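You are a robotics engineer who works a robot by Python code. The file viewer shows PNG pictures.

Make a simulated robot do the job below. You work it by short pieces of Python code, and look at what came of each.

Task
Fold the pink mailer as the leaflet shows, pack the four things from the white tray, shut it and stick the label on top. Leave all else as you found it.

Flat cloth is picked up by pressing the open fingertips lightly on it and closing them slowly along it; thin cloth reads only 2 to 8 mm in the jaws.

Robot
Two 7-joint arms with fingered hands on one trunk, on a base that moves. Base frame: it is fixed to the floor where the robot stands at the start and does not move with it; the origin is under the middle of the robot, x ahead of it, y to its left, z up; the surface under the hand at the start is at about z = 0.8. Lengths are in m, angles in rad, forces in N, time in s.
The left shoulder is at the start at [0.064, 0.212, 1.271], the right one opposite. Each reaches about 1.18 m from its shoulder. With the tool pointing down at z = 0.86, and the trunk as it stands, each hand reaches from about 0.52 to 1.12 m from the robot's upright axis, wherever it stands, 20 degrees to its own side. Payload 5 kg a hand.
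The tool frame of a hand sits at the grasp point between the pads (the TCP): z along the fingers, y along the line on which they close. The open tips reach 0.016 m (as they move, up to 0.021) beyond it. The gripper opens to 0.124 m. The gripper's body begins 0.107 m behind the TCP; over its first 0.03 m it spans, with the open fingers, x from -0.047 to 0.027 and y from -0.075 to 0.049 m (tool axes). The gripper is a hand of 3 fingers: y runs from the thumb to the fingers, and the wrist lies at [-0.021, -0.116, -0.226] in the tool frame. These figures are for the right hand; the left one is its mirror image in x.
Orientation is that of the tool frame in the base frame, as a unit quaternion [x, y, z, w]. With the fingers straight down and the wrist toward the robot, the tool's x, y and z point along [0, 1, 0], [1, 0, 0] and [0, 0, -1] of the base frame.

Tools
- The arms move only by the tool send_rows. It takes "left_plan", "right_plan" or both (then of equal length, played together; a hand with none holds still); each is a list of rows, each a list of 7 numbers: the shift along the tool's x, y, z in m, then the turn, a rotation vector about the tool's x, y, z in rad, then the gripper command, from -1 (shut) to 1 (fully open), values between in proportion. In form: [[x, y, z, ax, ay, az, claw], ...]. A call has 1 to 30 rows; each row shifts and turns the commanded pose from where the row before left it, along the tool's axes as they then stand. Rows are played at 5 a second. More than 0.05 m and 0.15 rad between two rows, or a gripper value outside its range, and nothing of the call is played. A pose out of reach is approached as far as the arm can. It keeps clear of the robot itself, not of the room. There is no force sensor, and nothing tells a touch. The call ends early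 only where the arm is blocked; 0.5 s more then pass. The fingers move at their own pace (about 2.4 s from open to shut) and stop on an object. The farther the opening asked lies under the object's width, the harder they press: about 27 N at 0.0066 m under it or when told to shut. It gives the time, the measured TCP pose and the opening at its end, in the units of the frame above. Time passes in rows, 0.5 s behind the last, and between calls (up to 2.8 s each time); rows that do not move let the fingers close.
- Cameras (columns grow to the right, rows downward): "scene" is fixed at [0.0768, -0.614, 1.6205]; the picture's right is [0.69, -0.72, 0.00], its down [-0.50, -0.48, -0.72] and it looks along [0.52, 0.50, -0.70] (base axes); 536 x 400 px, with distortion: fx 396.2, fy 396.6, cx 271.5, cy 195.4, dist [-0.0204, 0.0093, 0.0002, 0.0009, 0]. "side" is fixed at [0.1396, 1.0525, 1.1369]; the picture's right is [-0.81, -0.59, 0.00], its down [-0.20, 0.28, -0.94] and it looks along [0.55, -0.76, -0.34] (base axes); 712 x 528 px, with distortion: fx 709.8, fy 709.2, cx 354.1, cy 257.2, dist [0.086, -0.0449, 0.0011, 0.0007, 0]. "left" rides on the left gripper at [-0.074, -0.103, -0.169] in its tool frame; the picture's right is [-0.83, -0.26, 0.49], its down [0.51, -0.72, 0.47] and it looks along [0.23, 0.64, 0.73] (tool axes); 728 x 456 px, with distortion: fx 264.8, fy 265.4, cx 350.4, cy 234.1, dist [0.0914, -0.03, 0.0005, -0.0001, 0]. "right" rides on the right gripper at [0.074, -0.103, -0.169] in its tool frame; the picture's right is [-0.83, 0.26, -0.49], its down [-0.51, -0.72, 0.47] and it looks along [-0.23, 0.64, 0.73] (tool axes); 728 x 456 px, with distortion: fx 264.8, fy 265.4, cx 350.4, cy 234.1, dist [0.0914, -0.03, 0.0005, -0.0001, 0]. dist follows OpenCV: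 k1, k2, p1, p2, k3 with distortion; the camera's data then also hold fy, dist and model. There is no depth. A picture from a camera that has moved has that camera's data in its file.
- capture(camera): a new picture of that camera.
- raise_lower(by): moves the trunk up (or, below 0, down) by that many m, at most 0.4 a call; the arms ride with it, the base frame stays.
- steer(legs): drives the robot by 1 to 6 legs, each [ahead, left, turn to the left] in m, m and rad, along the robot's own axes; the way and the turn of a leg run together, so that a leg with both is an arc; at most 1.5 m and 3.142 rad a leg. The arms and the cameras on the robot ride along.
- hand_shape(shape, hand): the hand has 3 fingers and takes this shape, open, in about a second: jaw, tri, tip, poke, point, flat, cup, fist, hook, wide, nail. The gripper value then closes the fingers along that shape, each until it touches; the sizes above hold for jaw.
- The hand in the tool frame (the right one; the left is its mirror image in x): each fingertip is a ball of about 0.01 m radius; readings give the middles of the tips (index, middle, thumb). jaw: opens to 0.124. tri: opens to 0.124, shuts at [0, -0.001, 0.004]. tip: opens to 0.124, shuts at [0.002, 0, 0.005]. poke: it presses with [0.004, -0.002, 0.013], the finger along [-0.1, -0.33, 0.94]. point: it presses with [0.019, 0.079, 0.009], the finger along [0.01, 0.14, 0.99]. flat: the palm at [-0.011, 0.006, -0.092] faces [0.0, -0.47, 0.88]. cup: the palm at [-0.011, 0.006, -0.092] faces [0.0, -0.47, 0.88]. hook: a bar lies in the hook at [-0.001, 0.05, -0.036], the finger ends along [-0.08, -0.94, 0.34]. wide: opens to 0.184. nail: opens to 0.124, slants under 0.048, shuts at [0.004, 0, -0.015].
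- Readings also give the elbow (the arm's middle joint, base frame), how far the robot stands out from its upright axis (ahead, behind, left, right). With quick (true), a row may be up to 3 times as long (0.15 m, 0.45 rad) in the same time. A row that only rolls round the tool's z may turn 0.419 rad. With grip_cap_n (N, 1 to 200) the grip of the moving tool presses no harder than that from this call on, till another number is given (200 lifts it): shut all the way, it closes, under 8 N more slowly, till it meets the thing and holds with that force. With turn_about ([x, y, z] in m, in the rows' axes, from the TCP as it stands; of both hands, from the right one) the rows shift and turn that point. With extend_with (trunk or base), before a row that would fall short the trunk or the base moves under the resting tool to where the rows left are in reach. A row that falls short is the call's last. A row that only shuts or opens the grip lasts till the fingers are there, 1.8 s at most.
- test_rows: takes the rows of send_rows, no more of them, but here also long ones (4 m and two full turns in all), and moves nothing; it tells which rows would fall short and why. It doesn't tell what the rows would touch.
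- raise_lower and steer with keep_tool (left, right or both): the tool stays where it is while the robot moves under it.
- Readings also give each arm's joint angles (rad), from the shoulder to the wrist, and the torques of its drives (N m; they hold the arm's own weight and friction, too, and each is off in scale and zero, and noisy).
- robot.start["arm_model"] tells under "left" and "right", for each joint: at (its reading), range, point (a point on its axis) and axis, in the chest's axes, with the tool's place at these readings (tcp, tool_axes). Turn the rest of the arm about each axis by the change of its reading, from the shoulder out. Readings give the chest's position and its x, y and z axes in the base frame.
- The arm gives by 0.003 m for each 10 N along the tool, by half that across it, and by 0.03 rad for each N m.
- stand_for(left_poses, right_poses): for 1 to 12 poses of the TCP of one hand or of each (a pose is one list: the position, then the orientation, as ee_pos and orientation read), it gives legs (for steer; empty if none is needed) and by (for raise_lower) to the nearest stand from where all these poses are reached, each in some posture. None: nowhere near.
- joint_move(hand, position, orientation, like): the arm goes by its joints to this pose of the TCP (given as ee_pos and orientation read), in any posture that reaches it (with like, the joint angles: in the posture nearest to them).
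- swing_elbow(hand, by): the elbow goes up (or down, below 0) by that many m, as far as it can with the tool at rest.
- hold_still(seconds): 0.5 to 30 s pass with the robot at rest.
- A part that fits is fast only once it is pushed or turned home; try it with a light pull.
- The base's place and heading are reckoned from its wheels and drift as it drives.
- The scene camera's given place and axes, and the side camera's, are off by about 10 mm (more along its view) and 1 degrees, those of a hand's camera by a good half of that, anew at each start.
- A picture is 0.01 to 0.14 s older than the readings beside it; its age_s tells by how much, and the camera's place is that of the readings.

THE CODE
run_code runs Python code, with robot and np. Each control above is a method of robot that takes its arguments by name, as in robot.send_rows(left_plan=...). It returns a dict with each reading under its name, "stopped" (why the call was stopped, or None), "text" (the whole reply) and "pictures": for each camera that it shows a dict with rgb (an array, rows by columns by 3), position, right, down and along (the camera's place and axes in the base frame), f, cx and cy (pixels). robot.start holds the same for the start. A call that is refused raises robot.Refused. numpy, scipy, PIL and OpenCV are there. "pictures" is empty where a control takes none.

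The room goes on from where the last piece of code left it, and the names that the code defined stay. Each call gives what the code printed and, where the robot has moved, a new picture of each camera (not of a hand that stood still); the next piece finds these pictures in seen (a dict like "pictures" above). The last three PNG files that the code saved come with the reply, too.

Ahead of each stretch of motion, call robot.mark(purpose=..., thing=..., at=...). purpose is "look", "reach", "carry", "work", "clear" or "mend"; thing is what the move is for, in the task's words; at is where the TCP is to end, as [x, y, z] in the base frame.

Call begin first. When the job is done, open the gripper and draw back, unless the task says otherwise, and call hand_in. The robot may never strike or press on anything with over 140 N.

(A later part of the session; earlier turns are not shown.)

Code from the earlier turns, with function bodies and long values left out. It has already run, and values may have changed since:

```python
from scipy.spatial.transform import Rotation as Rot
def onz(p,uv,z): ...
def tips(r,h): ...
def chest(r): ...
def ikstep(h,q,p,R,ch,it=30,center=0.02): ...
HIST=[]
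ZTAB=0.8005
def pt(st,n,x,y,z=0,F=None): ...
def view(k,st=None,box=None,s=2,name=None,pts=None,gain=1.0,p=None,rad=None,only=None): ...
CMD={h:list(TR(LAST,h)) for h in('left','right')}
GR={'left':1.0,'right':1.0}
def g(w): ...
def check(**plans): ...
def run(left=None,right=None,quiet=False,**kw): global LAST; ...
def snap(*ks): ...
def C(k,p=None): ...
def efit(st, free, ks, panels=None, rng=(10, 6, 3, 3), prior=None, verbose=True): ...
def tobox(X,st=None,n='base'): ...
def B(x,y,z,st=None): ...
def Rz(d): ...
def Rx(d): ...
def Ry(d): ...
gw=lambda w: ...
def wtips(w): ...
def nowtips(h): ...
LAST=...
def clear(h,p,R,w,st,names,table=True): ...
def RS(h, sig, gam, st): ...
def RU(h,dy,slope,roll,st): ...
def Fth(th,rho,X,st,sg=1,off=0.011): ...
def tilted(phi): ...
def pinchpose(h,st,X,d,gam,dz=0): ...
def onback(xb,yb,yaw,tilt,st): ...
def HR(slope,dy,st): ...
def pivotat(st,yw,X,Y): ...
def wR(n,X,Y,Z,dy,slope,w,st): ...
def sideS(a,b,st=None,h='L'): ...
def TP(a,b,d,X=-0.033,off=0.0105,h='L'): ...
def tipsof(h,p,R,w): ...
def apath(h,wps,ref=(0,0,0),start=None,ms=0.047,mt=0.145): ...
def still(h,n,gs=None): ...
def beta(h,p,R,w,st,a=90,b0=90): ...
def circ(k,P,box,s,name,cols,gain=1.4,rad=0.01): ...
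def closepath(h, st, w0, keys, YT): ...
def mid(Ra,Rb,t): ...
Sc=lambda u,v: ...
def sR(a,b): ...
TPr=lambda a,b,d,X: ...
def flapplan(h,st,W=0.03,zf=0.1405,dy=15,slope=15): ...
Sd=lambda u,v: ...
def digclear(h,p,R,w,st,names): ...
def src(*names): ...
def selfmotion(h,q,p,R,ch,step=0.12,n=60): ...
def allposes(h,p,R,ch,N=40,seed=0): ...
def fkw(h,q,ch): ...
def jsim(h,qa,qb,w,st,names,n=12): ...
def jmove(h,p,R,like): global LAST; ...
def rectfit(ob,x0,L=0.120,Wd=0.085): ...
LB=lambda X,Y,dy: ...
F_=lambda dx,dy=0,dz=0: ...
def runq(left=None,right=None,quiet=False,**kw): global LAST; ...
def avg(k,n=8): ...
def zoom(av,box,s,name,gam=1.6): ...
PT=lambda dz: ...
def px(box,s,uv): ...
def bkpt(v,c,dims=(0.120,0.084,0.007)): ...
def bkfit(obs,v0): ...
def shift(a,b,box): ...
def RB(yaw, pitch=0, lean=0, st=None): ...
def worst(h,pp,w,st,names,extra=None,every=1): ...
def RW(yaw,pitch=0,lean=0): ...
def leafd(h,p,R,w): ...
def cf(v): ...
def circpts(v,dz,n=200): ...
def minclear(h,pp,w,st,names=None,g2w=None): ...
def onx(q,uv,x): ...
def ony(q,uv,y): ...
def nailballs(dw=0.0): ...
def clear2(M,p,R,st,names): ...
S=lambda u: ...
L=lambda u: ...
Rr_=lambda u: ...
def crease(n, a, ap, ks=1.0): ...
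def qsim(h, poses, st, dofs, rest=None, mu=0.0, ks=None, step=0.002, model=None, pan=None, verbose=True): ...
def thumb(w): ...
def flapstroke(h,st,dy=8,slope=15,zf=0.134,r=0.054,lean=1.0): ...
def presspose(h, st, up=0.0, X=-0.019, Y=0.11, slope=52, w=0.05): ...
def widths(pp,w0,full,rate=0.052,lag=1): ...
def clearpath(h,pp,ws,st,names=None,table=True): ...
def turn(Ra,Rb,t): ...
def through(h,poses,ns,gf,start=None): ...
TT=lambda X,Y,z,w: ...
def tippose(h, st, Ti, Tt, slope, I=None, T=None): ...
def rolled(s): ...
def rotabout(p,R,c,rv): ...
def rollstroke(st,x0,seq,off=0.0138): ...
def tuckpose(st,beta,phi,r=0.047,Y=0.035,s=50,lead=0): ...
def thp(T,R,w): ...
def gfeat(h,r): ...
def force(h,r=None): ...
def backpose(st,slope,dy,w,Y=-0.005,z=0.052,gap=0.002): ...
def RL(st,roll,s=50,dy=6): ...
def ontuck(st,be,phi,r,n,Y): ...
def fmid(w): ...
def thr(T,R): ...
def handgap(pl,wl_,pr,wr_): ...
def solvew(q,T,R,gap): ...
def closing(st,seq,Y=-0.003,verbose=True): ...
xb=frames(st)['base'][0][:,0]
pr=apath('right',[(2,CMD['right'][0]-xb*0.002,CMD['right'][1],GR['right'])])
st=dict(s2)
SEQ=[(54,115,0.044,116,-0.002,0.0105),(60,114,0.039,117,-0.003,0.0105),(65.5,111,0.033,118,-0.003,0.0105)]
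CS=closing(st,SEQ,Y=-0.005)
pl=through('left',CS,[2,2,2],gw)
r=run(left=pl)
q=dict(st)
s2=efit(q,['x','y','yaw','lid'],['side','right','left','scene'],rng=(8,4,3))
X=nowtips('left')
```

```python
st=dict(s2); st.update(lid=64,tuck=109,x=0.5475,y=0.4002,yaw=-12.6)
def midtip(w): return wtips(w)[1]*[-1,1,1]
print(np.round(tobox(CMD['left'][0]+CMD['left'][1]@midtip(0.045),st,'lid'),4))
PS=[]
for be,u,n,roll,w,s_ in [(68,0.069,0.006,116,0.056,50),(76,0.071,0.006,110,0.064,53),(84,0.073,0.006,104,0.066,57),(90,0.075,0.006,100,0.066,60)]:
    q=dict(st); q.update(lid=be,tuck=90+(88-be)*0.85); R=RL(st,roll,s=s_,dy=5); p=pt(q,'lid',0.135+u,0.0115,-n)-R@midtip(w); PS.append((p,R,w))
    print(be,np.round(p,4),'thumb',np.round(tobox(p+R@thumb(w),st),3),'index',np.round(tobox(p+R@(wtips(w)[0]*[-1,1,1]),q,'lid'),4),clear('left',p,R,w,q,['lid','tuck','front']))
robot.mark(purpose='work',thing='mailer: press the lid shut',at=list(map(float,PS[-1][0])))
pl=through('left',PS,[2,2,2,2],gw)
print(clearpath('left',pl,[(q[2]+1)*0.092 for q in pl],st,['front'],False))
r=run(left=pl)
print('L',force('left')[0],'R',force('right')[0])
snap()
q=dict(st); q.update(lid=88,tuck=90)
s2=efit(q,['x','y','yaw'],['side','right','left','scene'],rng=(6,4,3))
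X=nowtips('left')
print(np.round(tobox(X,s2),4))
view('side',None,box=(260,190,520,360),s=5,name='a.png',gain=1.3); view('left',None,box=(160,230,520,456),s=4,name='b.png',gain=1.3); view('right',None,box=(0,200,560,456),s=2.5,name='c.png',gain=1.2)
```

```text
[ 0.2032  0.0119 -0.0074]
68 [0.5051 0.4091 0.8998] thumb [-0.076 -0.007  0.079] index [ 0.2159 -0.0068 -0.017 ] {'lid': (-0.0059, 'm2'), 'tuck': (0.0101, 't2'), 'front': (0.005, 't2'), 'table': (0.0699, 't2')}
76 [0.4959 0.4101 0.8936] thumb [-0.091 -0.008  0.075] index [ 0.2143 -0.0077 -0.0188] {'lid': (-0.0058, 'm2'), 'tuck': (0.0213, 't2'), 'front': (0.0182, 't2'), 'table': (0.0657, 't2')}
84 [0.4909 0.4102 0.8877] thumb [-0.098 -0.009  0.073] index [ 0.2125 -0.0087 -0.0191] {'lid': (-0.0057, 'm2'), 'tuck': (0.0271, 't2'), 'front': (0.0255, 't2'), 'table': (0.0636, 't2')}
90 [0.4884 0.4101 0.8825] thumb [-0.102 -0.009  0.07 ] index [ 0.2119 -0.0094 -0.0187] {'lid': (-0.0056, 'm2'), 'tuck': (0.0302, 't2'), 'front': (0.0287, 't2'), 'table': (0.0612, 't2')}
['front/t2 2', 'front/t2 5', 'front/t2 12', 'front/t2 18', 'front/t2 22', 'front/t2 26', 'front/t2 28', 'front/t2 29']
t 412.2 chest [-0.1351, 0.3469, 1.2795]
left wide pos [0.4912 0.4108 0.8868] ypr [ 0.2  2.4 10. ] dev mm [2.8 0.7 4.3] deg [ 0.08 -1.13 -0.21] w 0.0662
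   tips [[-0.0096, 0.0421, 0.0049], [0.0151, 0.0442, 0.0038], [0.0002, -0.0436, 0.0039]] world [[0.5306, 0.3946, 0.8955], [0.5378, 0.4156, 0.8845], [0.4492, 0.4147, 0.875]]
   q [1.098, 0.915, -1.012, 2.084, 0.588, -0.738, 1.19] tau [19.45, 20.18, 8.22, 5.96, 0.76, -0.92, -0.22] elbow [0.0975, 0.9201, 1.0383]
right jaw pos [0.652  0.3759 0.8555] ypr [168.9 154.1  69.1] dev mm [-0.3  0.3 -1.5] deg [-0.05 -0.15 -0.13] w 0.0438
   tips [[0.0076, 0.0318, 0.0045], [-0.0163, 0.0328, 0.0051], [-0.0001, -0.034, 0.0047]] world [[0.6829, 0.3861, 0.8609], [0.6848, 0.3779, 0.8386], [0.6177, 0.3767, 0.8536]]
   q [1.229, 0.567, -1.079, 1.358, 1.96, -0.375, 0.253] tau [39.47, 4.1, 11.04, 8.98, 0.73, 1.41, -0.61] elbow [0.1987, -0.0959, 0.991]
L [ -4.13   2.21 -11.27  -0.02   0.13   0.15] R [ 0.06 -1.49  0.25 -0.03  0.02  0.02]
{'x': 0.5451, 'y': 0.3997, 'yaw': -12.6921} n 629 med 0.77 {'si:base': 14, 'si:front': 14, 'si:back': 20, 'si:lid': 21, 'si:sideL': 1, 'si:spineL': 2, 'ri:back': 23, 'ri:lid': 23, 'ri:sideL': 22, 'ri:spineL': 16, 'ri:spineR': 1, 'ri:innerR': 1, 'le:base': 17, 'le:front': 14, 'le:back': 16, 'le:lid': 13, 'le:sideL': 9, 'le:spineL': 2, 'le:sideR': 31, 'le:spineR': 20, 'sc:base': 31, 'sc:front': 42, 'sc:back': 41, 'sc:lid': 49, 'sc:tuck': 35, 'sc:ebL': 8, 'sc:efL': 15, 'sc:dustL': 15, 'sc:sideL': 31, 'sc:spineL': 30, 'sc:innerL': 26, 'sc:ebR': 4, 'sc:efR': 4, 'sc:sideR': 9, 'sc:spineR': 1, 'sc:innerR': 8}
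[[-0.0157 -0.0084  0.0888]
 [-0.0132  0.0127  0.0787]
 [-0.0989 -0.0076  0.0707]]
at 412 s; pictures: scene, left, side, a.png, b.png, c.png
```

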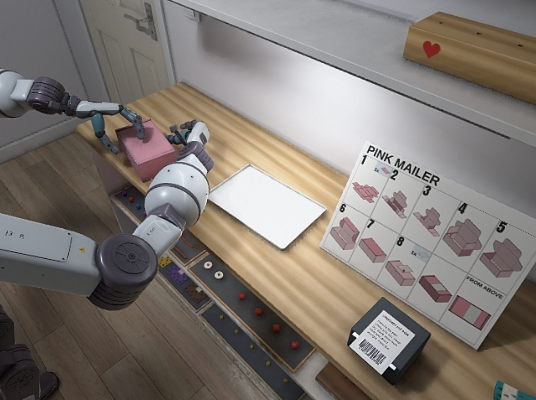

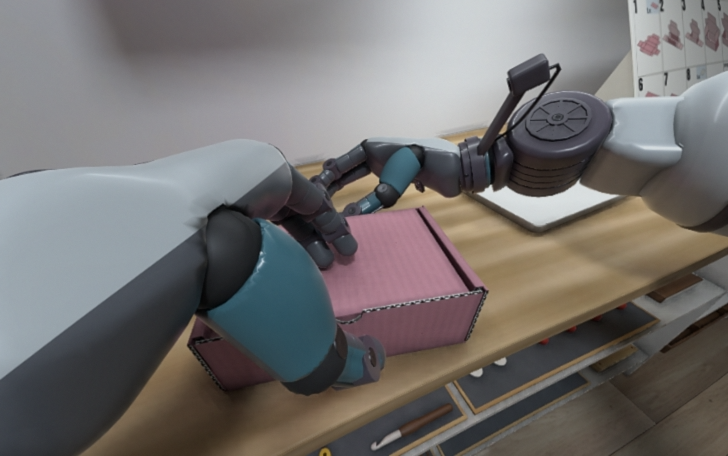

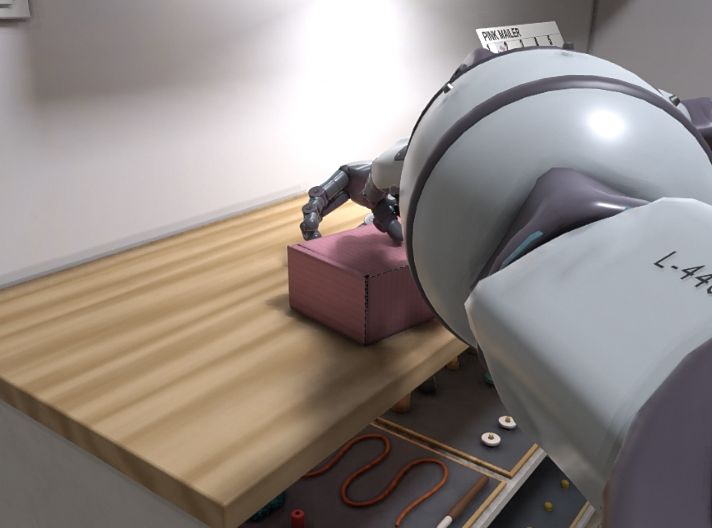

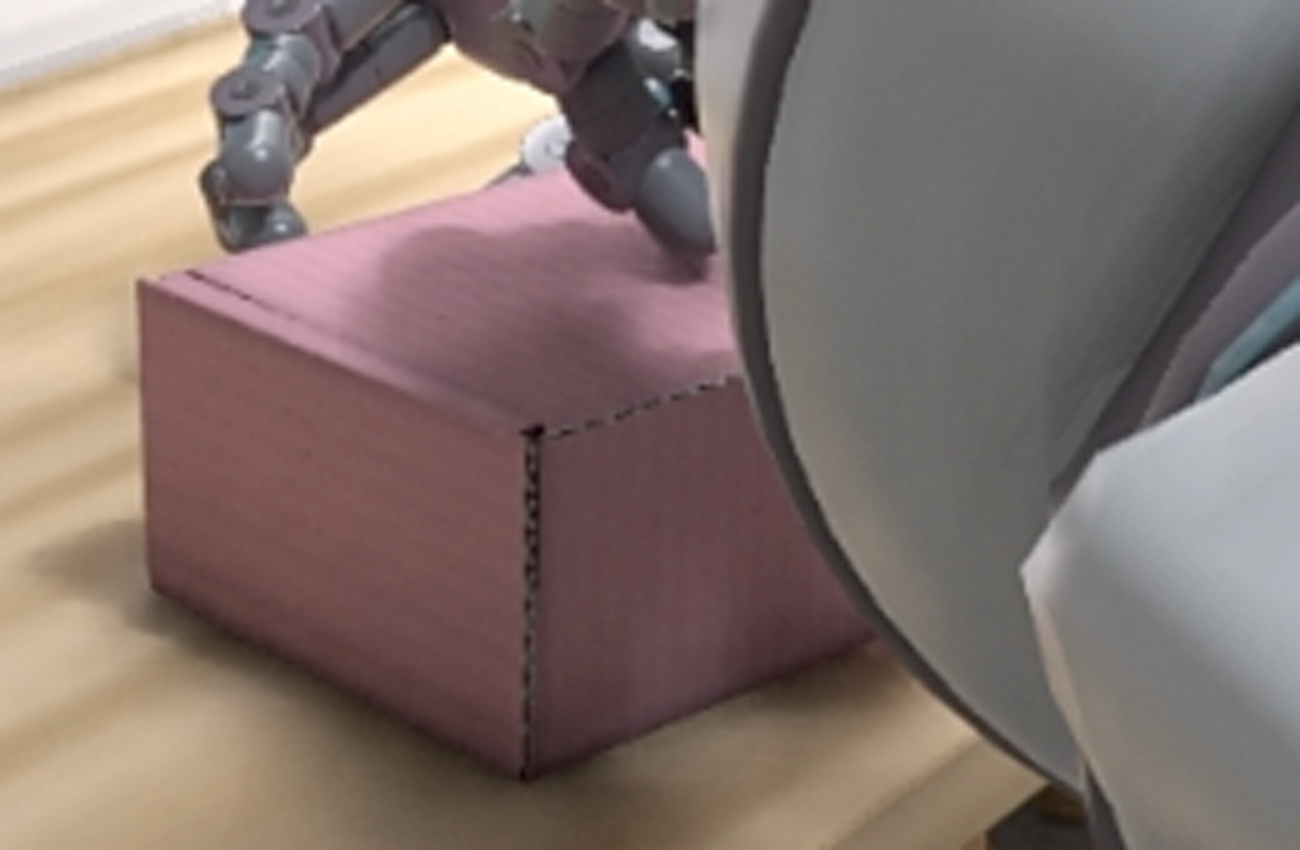

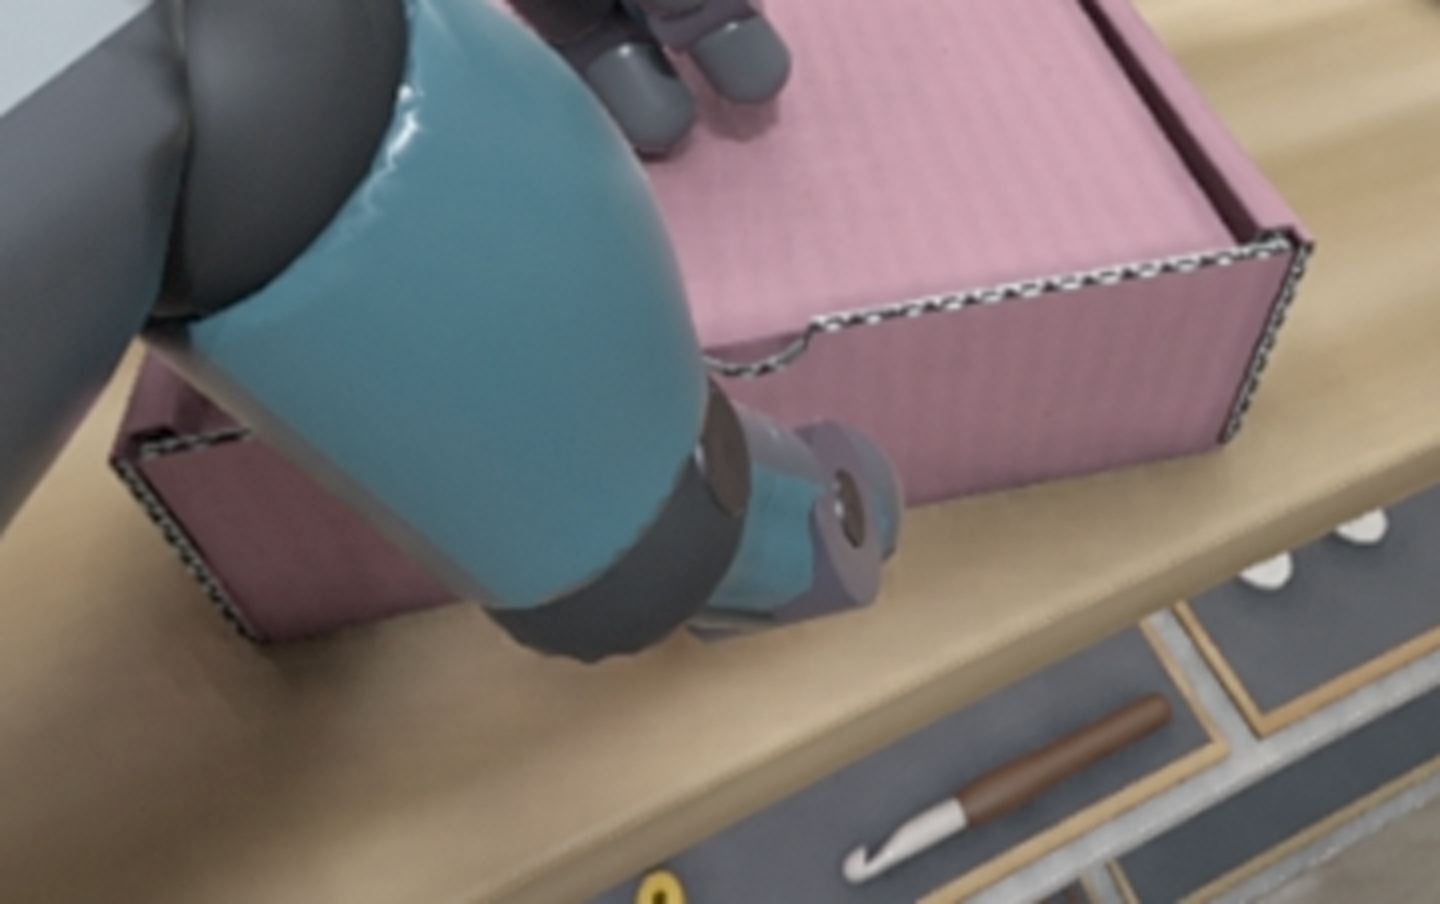

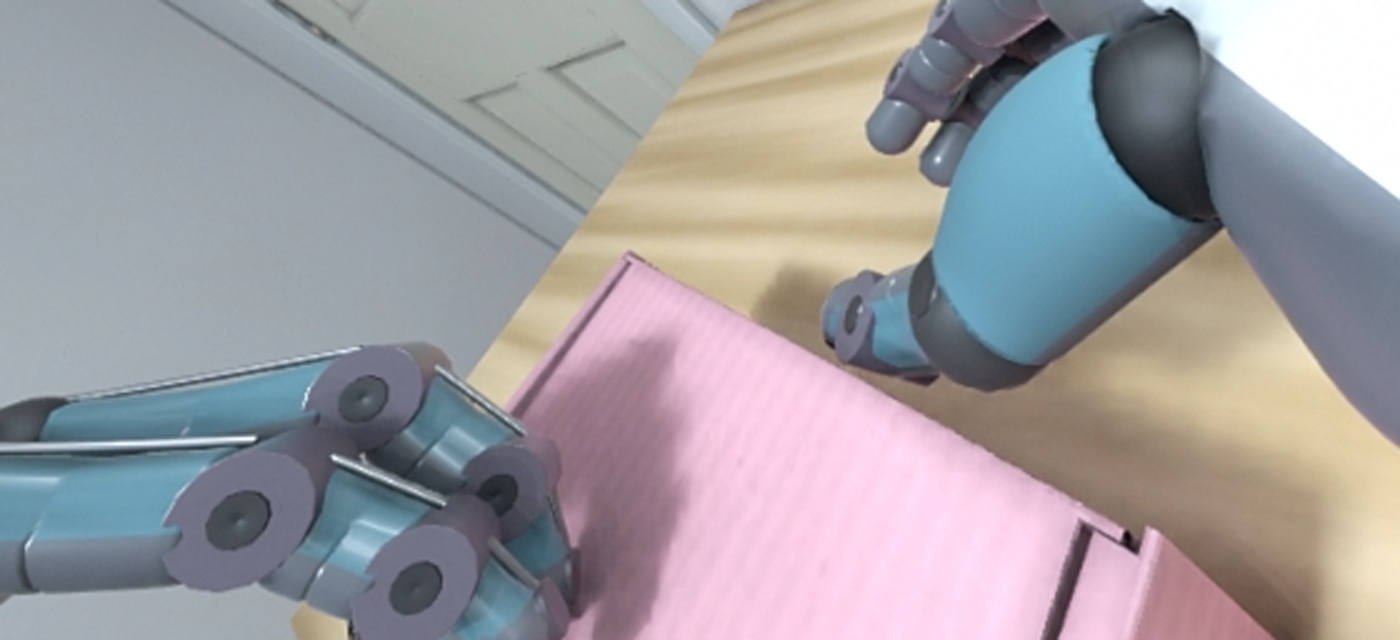

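```python
st=dict(s2); st.update(lid=90,tuck=89); ST=dict(st)
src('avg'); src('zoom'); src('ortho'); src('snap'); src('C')
a=avg('scene',8) if True else None
print(type(a), getattr(a,'keys',lambda:None)())
```

```text
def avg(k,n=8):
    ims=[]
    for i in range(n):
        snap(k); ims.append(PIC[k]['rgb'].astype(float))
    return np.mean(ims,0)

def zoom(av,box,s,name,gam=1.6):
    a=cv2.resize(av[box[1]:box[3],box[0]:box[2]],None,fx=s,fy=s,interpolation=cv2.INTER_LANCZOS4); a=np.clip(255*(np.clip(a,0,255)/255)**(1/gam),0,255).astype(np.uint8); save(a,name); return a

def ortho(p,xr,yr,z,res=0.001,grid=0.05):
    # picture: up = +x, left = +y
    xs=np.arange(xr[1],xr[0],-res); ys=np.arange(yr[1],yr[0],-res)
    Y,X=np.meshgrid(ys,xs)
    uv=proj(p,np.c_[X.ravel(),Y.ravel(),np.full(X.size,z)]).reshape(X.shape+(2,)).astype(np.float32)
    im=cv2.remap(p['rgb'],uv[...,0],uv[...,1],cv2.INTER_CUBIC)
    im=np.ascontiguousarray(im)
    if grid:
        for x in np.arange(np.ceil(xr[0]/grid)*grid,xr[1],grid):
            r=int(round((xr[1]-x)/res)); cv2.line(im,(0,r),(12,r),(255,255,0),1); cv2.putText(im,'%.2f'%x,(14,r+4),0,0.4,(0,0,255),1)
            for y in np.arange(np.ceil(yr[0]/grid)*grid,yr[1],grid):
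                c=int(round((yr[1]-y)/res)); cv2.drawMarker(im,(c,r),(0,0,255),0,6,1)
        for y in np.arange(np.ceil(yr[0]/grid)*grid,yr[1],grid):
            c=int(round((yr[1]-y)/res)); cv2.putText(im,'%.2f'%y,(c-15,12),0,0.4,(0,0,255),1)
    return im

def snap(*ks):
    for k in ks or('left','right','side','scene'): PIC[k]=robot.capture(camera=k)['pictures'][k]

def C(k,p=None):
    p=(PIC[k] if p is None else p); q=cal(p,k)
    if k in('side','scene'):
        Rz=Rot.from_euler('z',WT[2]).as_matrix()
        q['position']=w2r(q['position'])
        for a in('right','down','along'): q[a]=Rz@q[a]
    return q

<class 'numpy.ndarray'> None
at 412 s; pictures: none, as the robot has not moved
```

```python
AVS=a
zoom(a,(335,285,445,395),10,'a.png',1.0)
zoom(a,(320,190,536,360),6,'b.png',1.0)
print([ (r['time'],list(r['pictures'].keys())) for r in HIST[-14:]])
```

```text
[(376.7, []), (380.0, []), (382.7, []), (385.1, []), (387.0, []), (389.7, []), (394.0, []), (396.9, []), (399.1, []), (403.5, []), (406.2, []), (408.2, []), (409.9, []), (412.2, [])]
at 412 s; pictures: a.png, b.png
```

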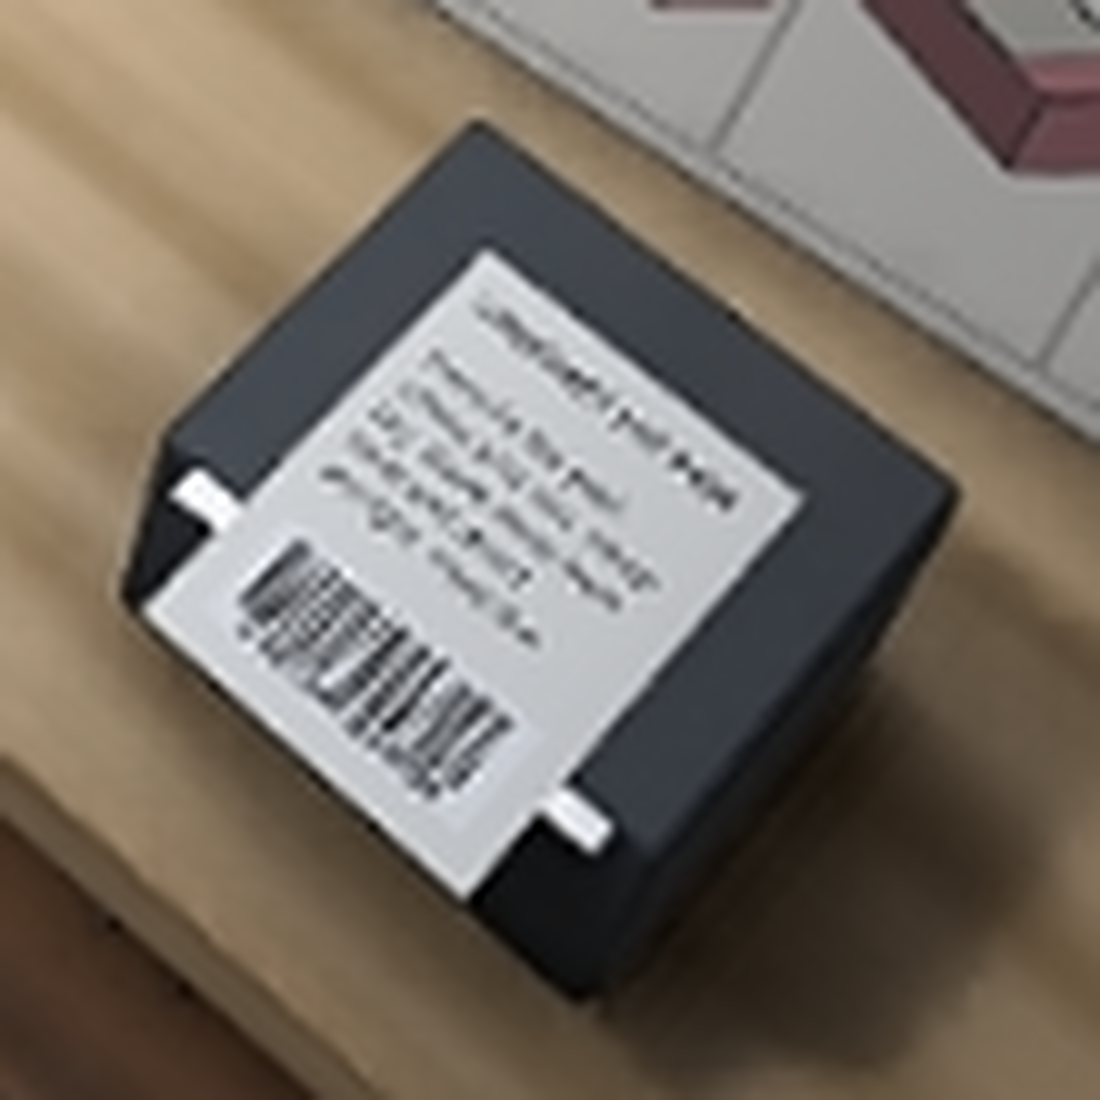

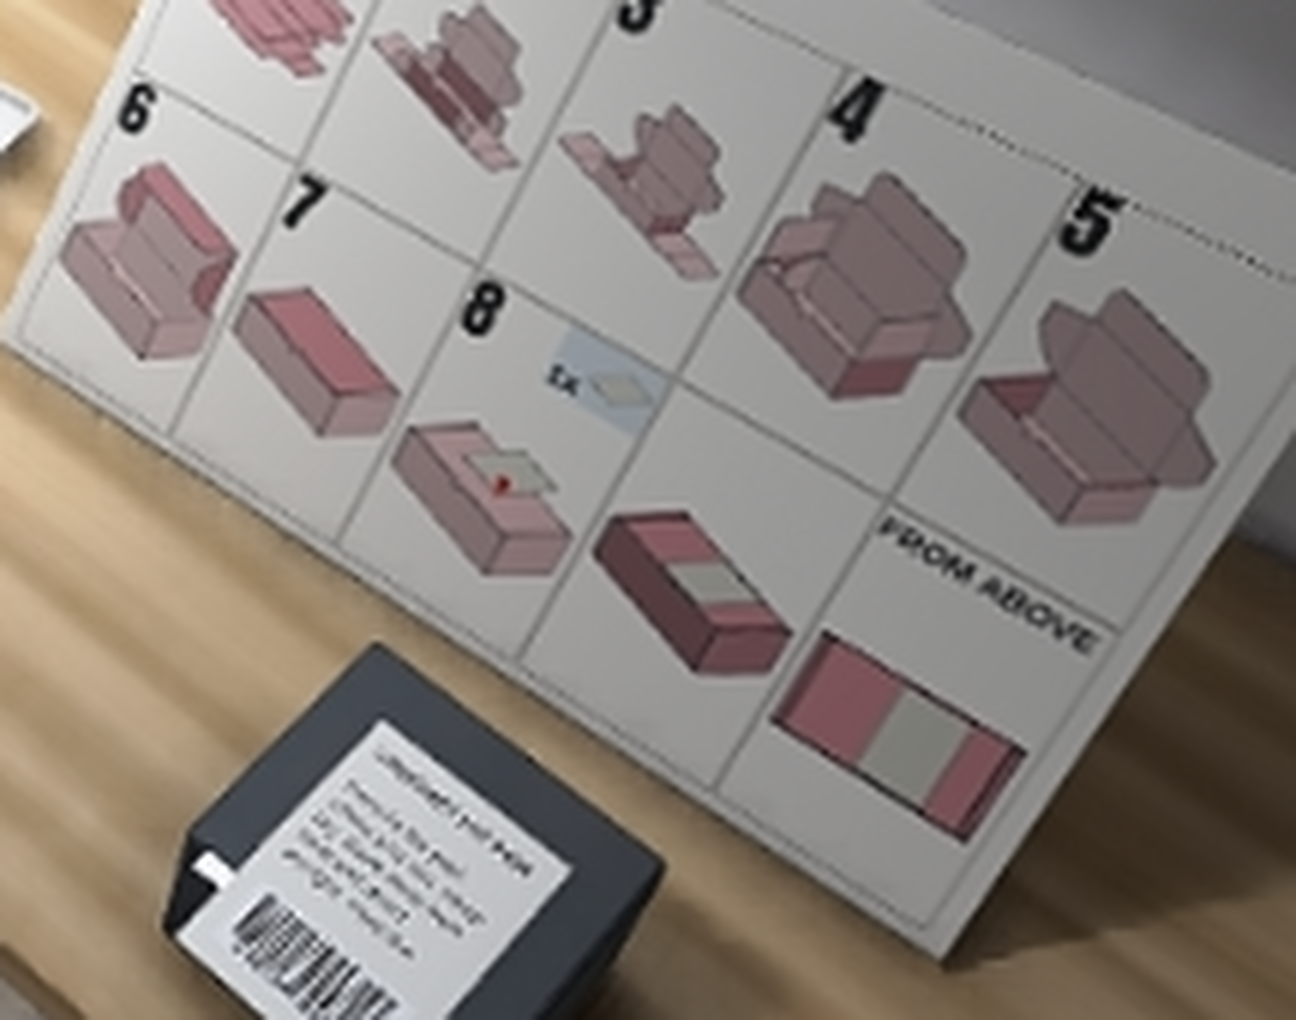

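```python
print(robot.start['pictures'].keys())
S0={k:C(k,robot.start['pictures'][k]) for k in('side','scene')}
zoom(S0['side']['rgb'].astype(float),(595,105,712,180),11,'a.png',1.2)
bx=(335,285,445,395)
top=[px(bx,10,u) for u in [(477,118),(962,492),(655,868),(163,440)]]
bot=[px(bx,10,u) for u in [(585,1008),(120,598)]]
lab=[px(bx,10,u) for u in [(485,247),(808,494),(467,903),(143,611)]]
cs=C('scene')
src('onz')
print('bottom',[np.round(onz(cs,u,ZTAB),4) for u in bot])
for z in (0.855,0.865,0.875,0.885):
    T=np.array([np.ravel(onz(cs,u,z)) for u in top]); L=np.array([np.ravel(onz(cs,u,z)) for u in lab])
    print(z,'top',np.round(T[:,:2],4).tolist(),'label',np.round(L[:,:2],4).tolist(),np.round(np.linalg.norm(L-np.roll(L,1,0),axis=1),4))
```

```text
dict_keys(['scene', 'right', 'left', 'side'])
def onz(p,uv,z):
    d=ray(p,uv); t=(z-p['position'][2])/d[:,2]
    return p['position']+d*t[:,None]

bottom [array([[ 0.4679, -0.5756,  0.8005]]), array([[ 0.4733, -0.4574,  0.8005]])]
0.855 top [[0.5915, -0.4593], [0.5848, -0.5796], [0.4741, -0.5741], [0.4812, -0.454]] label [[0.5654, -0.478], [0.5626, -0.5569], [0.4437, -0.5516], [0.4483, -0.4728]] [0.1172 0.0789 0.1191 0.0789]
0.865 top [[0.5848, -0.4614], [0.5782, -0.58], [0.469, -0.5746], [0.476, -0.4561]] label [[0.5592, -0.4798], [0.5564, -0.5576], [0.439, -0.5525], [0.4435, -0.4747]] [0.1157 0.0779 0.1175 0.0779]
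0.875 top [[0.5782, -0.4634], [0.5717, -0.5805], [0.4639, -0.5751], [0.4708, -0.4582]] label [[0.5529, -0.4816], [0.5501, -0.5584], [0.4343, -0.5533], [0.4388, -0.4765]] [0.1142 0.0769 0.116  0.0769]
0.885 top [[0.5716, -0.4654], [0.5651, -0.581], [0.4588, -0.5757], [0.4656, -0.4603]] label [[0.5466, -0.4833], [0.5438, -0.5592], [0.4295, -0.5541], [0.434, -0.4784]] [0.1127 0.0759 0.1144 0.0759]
at 412 s; pictures: a.png
```

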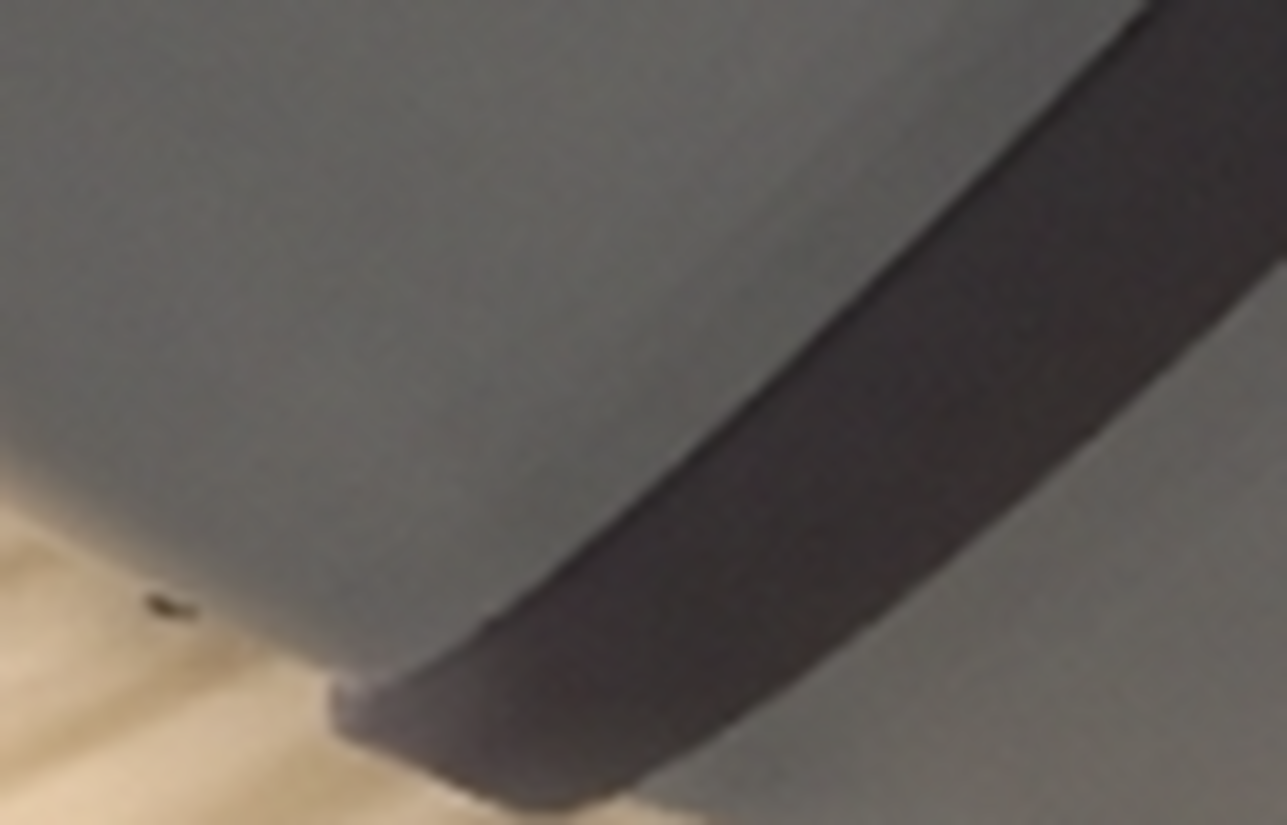

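```python
def RT(head,pitch,roll=0):
    # right hand, thumb on top, fingers pointing along head, pitched down
    z=np.array([1,0,0.]); y=np.array([0,0,-1.]); R=np.array([np.cross(y,z),y,z]).T
    return Rz(head)@Ry(pitch)@Rx(roll)@R
print(np.round(RT(0,10),2))
LE=np.array([0.438,-0.5145,0.872])
for rel in (0,15,-15):
    Rg=RT(-2.4+rel,0); pg=LE+Rz(-2.4)@[0.005,0,0]
    Rpl=RT(st['yaw']+rel,13); ppl=B(-0.049,-0.02,0.10,st)
    Rn=CMD['right'][1]
    wr=[(3,CMD['right'][0]+[0.012,-0.08,0.035],turn(Rn,Rg,0.04),g(0.04)),(8,[0.56,0.02,0.95],turn(Rn,Rg,0.42),g(0.035)),(8,[0.42,-0.32,0.93],turn(Rn,Rg,0.85),g(0.035)),(6,pg-Rg[:,2]*0.055,Rg,g(0.035))]
    pr=apath('right',wr); pr2=apath('right',[(3,pg,Rg,-1),(4,pg+[-0.06,0.02,0.05],Rg,-1),(22,ppl+[-0.05,0,0.05],Rpl,-1),(3,ppl,Rpl,-1)],start=pr[-1])
    q=np.array(LAST['right_joint angles']); 
    for i,(p,R,_) in enumerate(pr+pr2):
        q,e,m,el=ikstep('right',q,p,R,chest(LAST),it=8,center=0.01)
        if i in (10,18,len(pr)+2,len(pr)+15,len(pr+pr2)-1): print(rel,i,np.round(p,2),round(e,4),round(m,2),np.round(q,2),np.round(el,2))
check(right=pr+pr2)
```

```text
[[ 0.   -0.17  0.98]
 [-1.    0.    0.  ]
 [ 0.   -0.98 -0.17]]
0 10 [0.56 0.02 0.95] 0.0 0.68 [ 0.62  1.14 -0.56  1.83  2.07 -0.03  1.09] [-0.05 -0.29  1.06]
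0 18 [ 0.43 -0.28  0.93] 0.0001 0.29 [-0.86  1.33  0.73  1.9   2.4   0.1   1.76] [-0.2  -0.33  1.22]
0 28 [ 0.44 -0.51  0.87] 0.0 0.64 [-0.27  1.35  0.29  1.37  2.22 -0.3   2.27] [-0.15 -0.33  1.18]
0 41 [ 0.39 -0.25  0.94] 0.0001 0.07 [ 0.21  0.39  0.68  2.17  0.73 -1.33  2.94] [-0.18 -0.07  0.84]
0 63 [0.49 0.39 0.9 ] 0.2498 0.0 [ 0.4  -0.4  -0.32  1.98 -0.85 -1.4   3.  ] [-0.09  0.33  0.83]
15 10 [0.56 0.02 0.95] 0.0 0.72 [ 0.65  1.14 -0.54  1.79  2.11 -0.21  1.04] [-0.04 -0.29  1.07]
15 18 [ 0.43 -0.28  0.93] 0.0 0.69 [-0.46  1.19  0.56  1.78  2.15 -0.34  1.79] [-0.22 -0.32  1.15]
15 28 [ 0.44 -0.51  0.87] 0.0 0.87 [ 0.13  1.12  0.32  1.16  1.99 -0.82  2.01] [-0.14 -0.3   1.07]
15 41 [ 0.39 -0.25  0.94] 0.0001 0.06 [-0.23  0.88  0.64  2.07  1.2  -0.85  2.94] [-0.27 -0.25  1.03]
15 63 [0.49 0.39 0.9 ] 0.1057 0.0 [ 0.4  -0.4  -0.32  2.06 -0.57 -1.43  3.  ] [-0.09  0.33  0.83]
-15 10 [0.57 0.05 0.95] 0.0 0.69 [ 0.67  1.07 -0.62  1.82  2.04  0.06  1.  ] [-0.03 -0.27  1.04]
-15 18 [ 0.44 -0.25  0.94] 0.0 0.51 [ 0.1   1.74 -0.54  2.01  2.32  0.69  2.11] [-0.07 -0.34  1.32]
-15 29 [ 0.44 -0.51  0.87] 0.0001 0.18 [ 0.24  1.65 -0.57  1.5   2.68  0.15  2.29] [-0.09 -0.34  1.28]
-15 42 [ 0.39 -0.25  0.94] 0.0371 0.0 [-0.14  2.17 -0.43  2.23  2.86  0.8   2.56] [ 0.05 -0.27  1.47]
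-15 64 [0.49 0.39 0.9 ] 0.8409 0.0 [-1.15  2.57  1.58  2.32  2.86  2.01  1.85] [ 0.3  -0.1   1.27]
right rows 65 max step 0.046 turn 0.138 ik err 0.8409 margin 0.00 elbow [ 0.3  -0.1   1.27] q [-1.15  2.57  1.58  2.32  2.86  2.01  1.85]
right hand would fall short: row 17, 18, 19, 20, 21, 22 (row 17: joint 2, 7 at its end (1 is at the shoulder); short by 0.067 m and 0.035 rad; the last pose is in reach with the trunk moved by -0.05 m; with extend_with the robot looks for a place from which the rows are in reach)
right fingertips at the last pose, as now bent (base frame): [[0.488, 0.386, 0.868], [0.499, 0.407, 0.867], [0.504, 0.386, 0.932]]
at 412 s; pictures: scene, side
```

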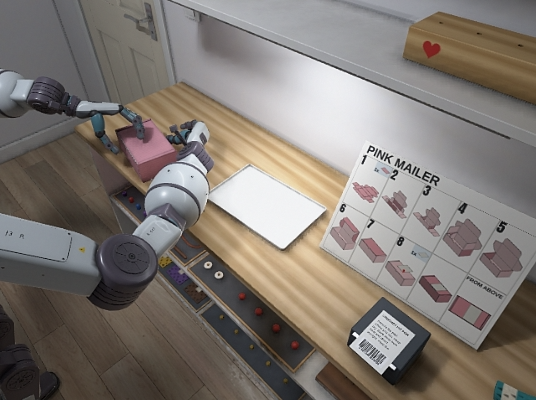

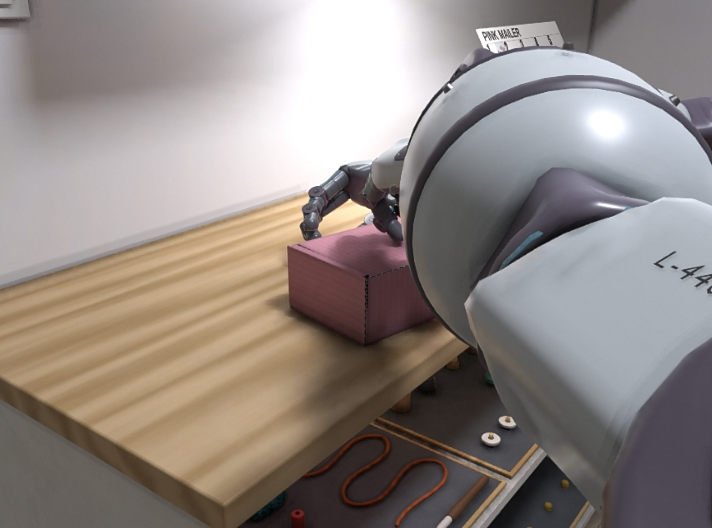

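```python
ch=chest(LAST)
for roll,nm in((0,'up'),(180,'down')):
  for rel in (0,20,40):
    Rg=RT(-2.4+rel,0,roll); Rpl=Rz(st['yaw'])@Ry(13)@RT(rel,0,roll)
    print('==',nm,rel)
    for tag,p,R in(('pick',pg,Rg),('place',ppl,Rpl)):
        o=allposes('right',p,R,ch,N=24)
        o=[x for x in o if x[2][2]<1.3]
        for q,m,el in o[:4]: print('  ',tag,round(m,2),np.round(q,2),np.round(el,2))
```

```text
== up 0
   pick 1.02 [ 0.25  0.82  0.59  1.37 -1.84  0.91 -0.67] [-0.14 -0.23  0.96]
   pick 0.89 [-0.26  1.35  0.29  1.37 -0.94  0.31 -0.86] [-0.15 -0.33  1.17]
   pick 0.64 [-0.21  1.31  0.3   1.37  2.07 -0.34  2.36] [-0.16 -0.33  1.16]
   pick 0.63 [-0.52  1.47  0.38  1.37 -0.38  0.22 -1.27] [-0.13 -0.34  1.22]
   place 0.38 [ 1.85  0.28 -1.89  1.96 -2.48  1.6   2.04] [0.34 0.03 1.19]
   place 0.13 [ 1.12  0.24 -1.13  1.96  0.05 -1.88 -1.83] [0.19 0.05 0.92]
   place 0.11 [ 0.56 -0.29 -0.53  1.96  2.51  1.63  0.51] [-0.03  0.29  0.83]
   place 0.02 [ 1.37  0.32 -1.4   1.96 -2.85  1.83  1.6 ] [0.26 0.02 1.  ]
== up 20
   pick 1.05 [ 0.14  1.27  0.09  1.08 -0.77  0.8  -1.37] [-0.12 -0.32  1.13]
   pick 0.98 [ 0.28  1.03  0.39  1.08  1.84 -1.03  1.94] [-0.12 -0.28  1.04]
   pick 0.84 [ 0.39  0.92  0.53  1.08 -1.53  1.16 -1.18] [-0.1  -0.26  0.99]
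   pick 0.78 [ 1.5   1.52 -1.78  1.08  0.06  0.69 -1.81] [-0.07 -0.34  1.24]
   place 0.42 [ 1.35  0.49 -1.38  2.09  0.33 -1.51 -1.76] [ 0.24 -0.06  1.01]
   place 0.14 [ 1.59  0.5  -1.63  2.09 -2.72  1.43  1.59] [ 0.28 -0.07  1.1 ]
   place 0.03 [ 0.49 -0.26 -0.41  2.09  2.84  1.53  0.16] [-0.05  0.27  0.82]
== up 40
   pick 0.57 [ 1.39  1.31 -1.66  0.6  -0.06  1.23 -1.93] [ 0.01 -0.32  1.18]
   pick 0.57 [ 0.87  1.24 -0.59  0.6  -0.67  1.29 -1.76] [-0.02 -0.31  1.13]
   pick 0.55 [ 0.77  1.06  0.12  0.6   1.83 -1.45  1.49] [-0.01 -0.29  1.07]
   pick 0.54 [ 0.77  1.05  0.16  0.6  -1.36  1.47 -1.64] [-0.01 -0.28  1.06]
   place 0.38 [ 1.13  0.6  -1.12  2.13  0.45 -1.22 -2.24] [ 0.16 -0.11  0.97]
   place 0.38 [ 1.5   0.67 -1.53  2.13  0.47 -1.07 -1.92] [ 0.23 -0.13  1.08]
   place 0.38 [ 1.96  0.58 -2.06  2.13  0.42 -0.89 -1.47] [ 0.3  -0.1   1.24]
   place 0.19 [ 1.51  0.67 -1.55  2.13 -2.67  1.07  1.24] [ 0.23 -0.14  1.09]
== down 0
   pick 0.54 [ 0.72  0.64  0.81  0.58 -0.57  1.34  0.96] [ 0.01 -0.17  0.93]
   pick 0.54 [ 0.59  0.89 -0.09  0.58  0.49  1.33  0.66] [-0.03 -0.23  0.98]
   pick 0.54 [ 0.69  1.03 -0.7   0.58  1.04  1.44  0.54] [-0.02 -0.26  1.02]
   pick 0.51 [ 0.92  0.55  1.36  0.57  1.9  -1.49 -2.06] [ 0.07 -0.15  0.93]
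   place 0.49 [ 0.48  0.09 -0.77  1.78 -1.85 -0.98  1.63] [-0.07  0.12  0.79]
   place 0.49 [ 0.48  0.09 -0.77  1.78  1.29  0.98 -1.51] [-0.07  0.12  0.79]
   place 0.18 [ 0.26 -0.22 -0.44  1.78  0.78  0.63 -1.22] [-0.16  0.26  0.81]
== down 20
   place 0.66 [ 0.48  0.26 -0.75  1.85 -1.83 -0.73  1.93] [-0.06  0.04  0.8 ]
   place 0.66 [ 0.93  0.5  -1.33  1.85 -1.45 -1.25  1.89] [ 0.1  -0.07  0.89]
   place 0.66 [ 0.58  0.34 -0.88  1.85  1.43  0.86 -1.25] [-0.03  0.    0.82]
   place 0.43 [ 0.32  0.03 -0.5   1.85  0.91  0.46 -0.97] [-0.14  0.14  0.79]
== down 40
   place 0.67 [ 1.08  0.64 -1.48  1.84 -1.53 -1.1   2.31] [ 0.13 -0.12  0.95]
   place 0.67 [ 0.55  0.41 -0.77  1.84  1.11  0.56 -0.68] [-0.04 -0.04  0.83]
   place 0.66 [ 0.74  0.55 -1.03  1.84 -1.78 -0.78  2.34] [ 0.03 -0.09  0.87]
   place 0.61 [ 0.39  0.21 -0.5   1.84  0.56  0.36 -0.27] [-0.1   0.05  0.8 ]
at 412 s; pictures: none, as the robot has not moved
```

```python
Rg=RT(-2.4,5,180); pg=LE+Rz(-2.4)@[0.005,0,0]
Rn=CMD['right'][1]; print(np.degrees(np.linalg.norm(Rot.from_matrix(Rg@Rn.T).as_rotvec())))
ppre=pg-Rg[:,2]*0.045
wr=[(3,CMD['right'][0]+[0.012,-0.07,0.035],turn(Rn,Rg,0.02),g(0.044)),(4,[0.625,0.17,0.955],turn(Rn,Rg,0.16),g(0.04)),(6,[0.49,-0.08,0.975],turn(Rn,Rg,0.52),g(0.036)),(7,[0.395,-0.37,0.925],turn(Rn,Rg,0.9),g(0.034)),(5,ppre,Rg,g(0.034))]
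pr=apath('right',wr); print(len(pr))
print(clearpath('right',pr,[0.04]*len(pr),st))
print([round(float(np.min(leafd('right',p,R,0.04) if np.ndim(leafd('right',p,R,0.04))==0 else leafd('right',p,R,0.04)[0])),3) for p,R,_ in pr[::2]])
q=np.array(LAST['right_joint angles'])
for i,(p,R,_) in enumerate(pr):
    q,e,m,el=ikstep('right',q,p,R,chest(LAST),it=8,center=0.01)
    if i%3==0 or i==len(pr)-1: print(i,np.round(p,2),'wr',np.round(p+R@[-0.021,-0.116,-0.226],2),round(e,4),round(m,2),np.round(q,2),np.round(el,2))
Rl0=CMD['left'][1]; Rpin=RL(st,74,s=82,dy=0); wp_=0.03
hov=B(0.05,-0.02,0.165,st)-Rpin@fmid(wp_)
wl=[(3,CMD['left'][0]+[0,0,0.022],Rl0,gw(0.066)),(7,hov,Rpin,gw(wp_))]
pl=apath('left',wl); print(len(pl),'wrist',hov+Rpin@[0.021,-0.116,-0.226]); print(clearpath('left',pl,[(q[2]+1)*0.092 for q in pl],st))
print(handgap(pl,[(q[2]+1)*0.092 for q in pl],pr,0.044))
check(left=pl,right=pr)
```

```text
108.82886280566194
27
['back/t2 17', 'back/t2 28', 'back/t2 39', 'sideR/t2 45', 'sideR/t2 60', 'sideR/t2 88', 'sideR/t2 118', 'table/t2 139', 'table/t2 141', 'table/t2 143', 'table/t2 144', 'table/t2 144', 'table/t2 143', 'table/t2 142', 'table/t2 139', 'table/t2 134', 'table/t2 127', 'table/t2 120', 'table/t2 113', 'table/t2 106', 'table/t2 99', 'table/t2 92', 'table/t2 82', 'table/t2 70', 'table/t2 58', 'table/t2 49', 'table/t2 43']
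[0.342, 0.299, 0.273, 0.272, 0.27, 0.257, 0.244, 0.228, 0.233, 0.252, 0.256, 0.25, 0.24, 0.235]
0 [0.66 0.36 0.87] wr [0.56 0.13 0.93] 0.0 0.91 [ 1.22  0.58 -1.04  1.36  1.95 -0.41  0.26] [ 0.19 -0.1   0.99]
3 [0.66 0.28 0.91] wr [0.56 0.05 0.98] 0.0 0.96 [ 1.19  0.7  -0.93  1.44  1.9  -0.47  0.28] [ 0.16 -0.15  1.01]
6 [0.62 0.17 0.96] wr [ 0.48 -0.03  1.03] 0.0 0.84 [ 1.12  0.94 -0.88  1.67  1.74 -0.32  0.39] [ 0.09 -0.24  1.05]
9 [0.57 0.06 0.97] wr [ 0.39 -0.1   1.03] 0.0 0.66 [ 0.92  1.19 -0.78  1.86  1.37 -0.08  0.63] [-0.  -0.3  1.1]
12 [ 0.51 -0.04  0.97] wr [ 0.29 -0.17  1.02] 0.0 0.54 [ 0.19  1.13 -0.02  1.97  0.92 -0.01  0.75] [-0.13 -0.3   1.06]
15 [ 0.46 -0.15  0.97] wr [ 0.22 -0.24  0.98] 0.0 0.58 [-0.13  1.03  0.3   1.93  0.8   0.21  0.63] [-0.22 -0.28  1.05]
18 [ 0.41 -0.27  0.95] wr [ 0.17 -0.32  0.92] 0.0 0.75 [-0.21  0.93  0.39  1.77  0.67  0.5   0.55] [-0.26 -0.25  1.03]
21 [ 0.4  -0.37  0.92] wr [ 0.15 -0.4   0.86] 0.0 1.02 [-0.11  0.89  0.36  1.49  0.59  0.78  0.53] [-0.24 -0.25  1.01]
24 [ 0.4  -0.47  0.89] wr [ 0.16 -0.49  0.8 ] 0.0 0.97 [0.14 0.92 0.21 1.08 0.52 1.04 0.6 ] [-0.17 -0.25  0.99]
26 [ 0.4  -0.51  0.88] wr [ 0.16 -0.52  0.78] 0.0 0.81 [0.3  0.91 0.13 0.85 0.47 1.17 0.65] [-0.12 -0.25  0.98]
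10 wrist [0.52920996 0.43374453 1.2211588 ]
['lid/m2 -0', 'lid/m2 8', 'lid/m2 16', 'lid/m2 25', 'lid/m2 35', 'lid/m2 45', 'lid/m2 55', 'lid/m2 64', 'lid/m2 73', 'lid/m2 78']
[0.086 0.1   0.117 0.131 0.143 0.159 0.18  0.205 0.235 0.268 0.305 0.343
 0.382 0.415 0.449 0.485 0.523 0.561 0.6   0.637 0.673 0.706 0.741 0.777
 0.811 0.838 0.853]
left rows 27 max step 0.022 turn 0.124 ik err 0.0000 margin 0.41 elbow [0.29 0.8  1.18] q [ 1.76  0.61 -1.36  1.71  1.19 -1.34  0.92]
right rows 27 max step 0.042 turn 0.104 ik err 0.0000 margin 0.54 elbow [-0.12 -0.25  0.98] q [0.3  0.91 0.13 0.85 0.47 1.17 0.65]
every row is in reach
left fingertips at the last pose, as now bent (base frame): [[0.604, 0.354, 0.962], [0.61, 0.377, 0.959], [0.526, 0.381, 0.985]]
right fingertips at the last pose, as now bent (base frame): [[0.406, -0.504, 0.907], [0.405, -0.528, 0.908], [0.399, -0.512, 0.841]]
at 412 s; pictures: scene, side
```

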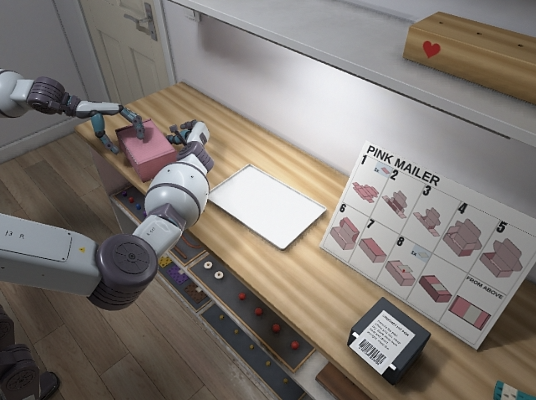

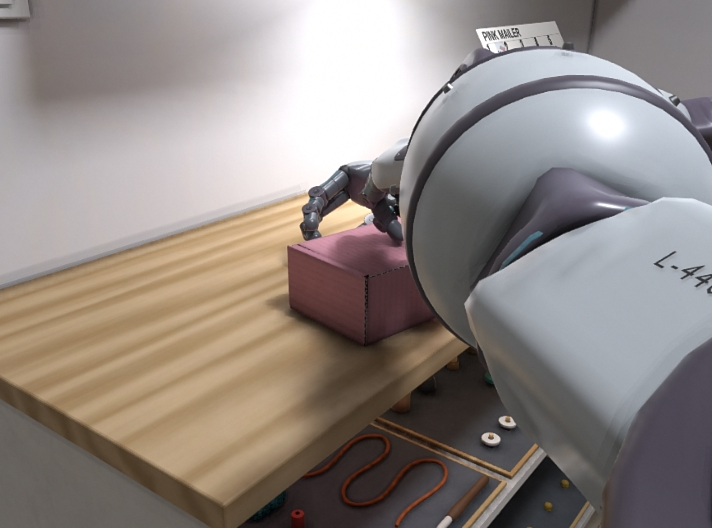

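```python
robot.mark(purpose='reach',thing='label',at=list(map(float,pg)))
pl=apath('left',[(5,CMD['left'][0]+[0,0,0.026],Rl0,GR['left'])])
r=run(left=pl,right=pr)
print('L',force('left')[0],'R',force('right')[0])
snap()
view('side',None,box=(260,190,520,360),s=5,name='a.png',gain=1.3); view('left',None,box=(160,230,520,456),s=4,name='b.png',gain=1.3); view('right',None,s=2,name='c.png',gain=1.3)
```

```text
t 418.1 chest [-0.1329, 0.3475, 1.2774]
left wide pos [0.4887 0.4109 0.9091] ypr [ 0.2  1.3 10.1] dev mm [0.3 0.8 0.6] deg [ 0.16 -0.08 -0.08] w 0.0646
   tips [[-0.0096, 0.0421, 0.0049], [0.015, 0.0412, 0.0048], [0.0002, -0.0436, 0.0039]] world [[0.5282, 0.3947, 0.9171], [0.5323, 0.4156, 0.9047], [0.4465, 0.4147, 0.8981]]
   q [1.141, 0.927, -1.018, 2.108, 0.639, -0.777, 1.196] tau [28.73, 17.97, 15.43, 7.53, -0.21, 1.74, 0.07] elbow [0.1055, 0.9241, 1.0508]
right jaw pos [ 0.3988 -0.5119  0.8753] ypr [40.  76.2 -2.7] dev mm [ 0.6  0.9 -0.6] deg [-0.28 -0.12  0.06] w 0.0344
   tips [[0.0077, 0.0267, 0.0048], [-0.0164, 0.0264, 0.0051], [0.0004, -0.0282, 0.0036]] world [[0.4062, -0.5044, 0.9015], [0.4055, -0.5285, 0.9012], [0.4, -0.5117, 0.8469]]
   q [0.96, 1.264, -1.59, 0.84, 1.621, 1.597, 0.401] tau [13.02, 35.77, 5.12, -6.04, 1.02, 1.84, -0.39] elbow [-0.0291, -0.3104, 1.1149]
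L [ 1.94 -0.65 -0.88 -0.02  0.03  0.02] R [-2.08 -0.87 -0.26 -0.01  0.09  0.06]
at 418 s; pictures: scene, right, left, side, a.png, b.png, c.png
```

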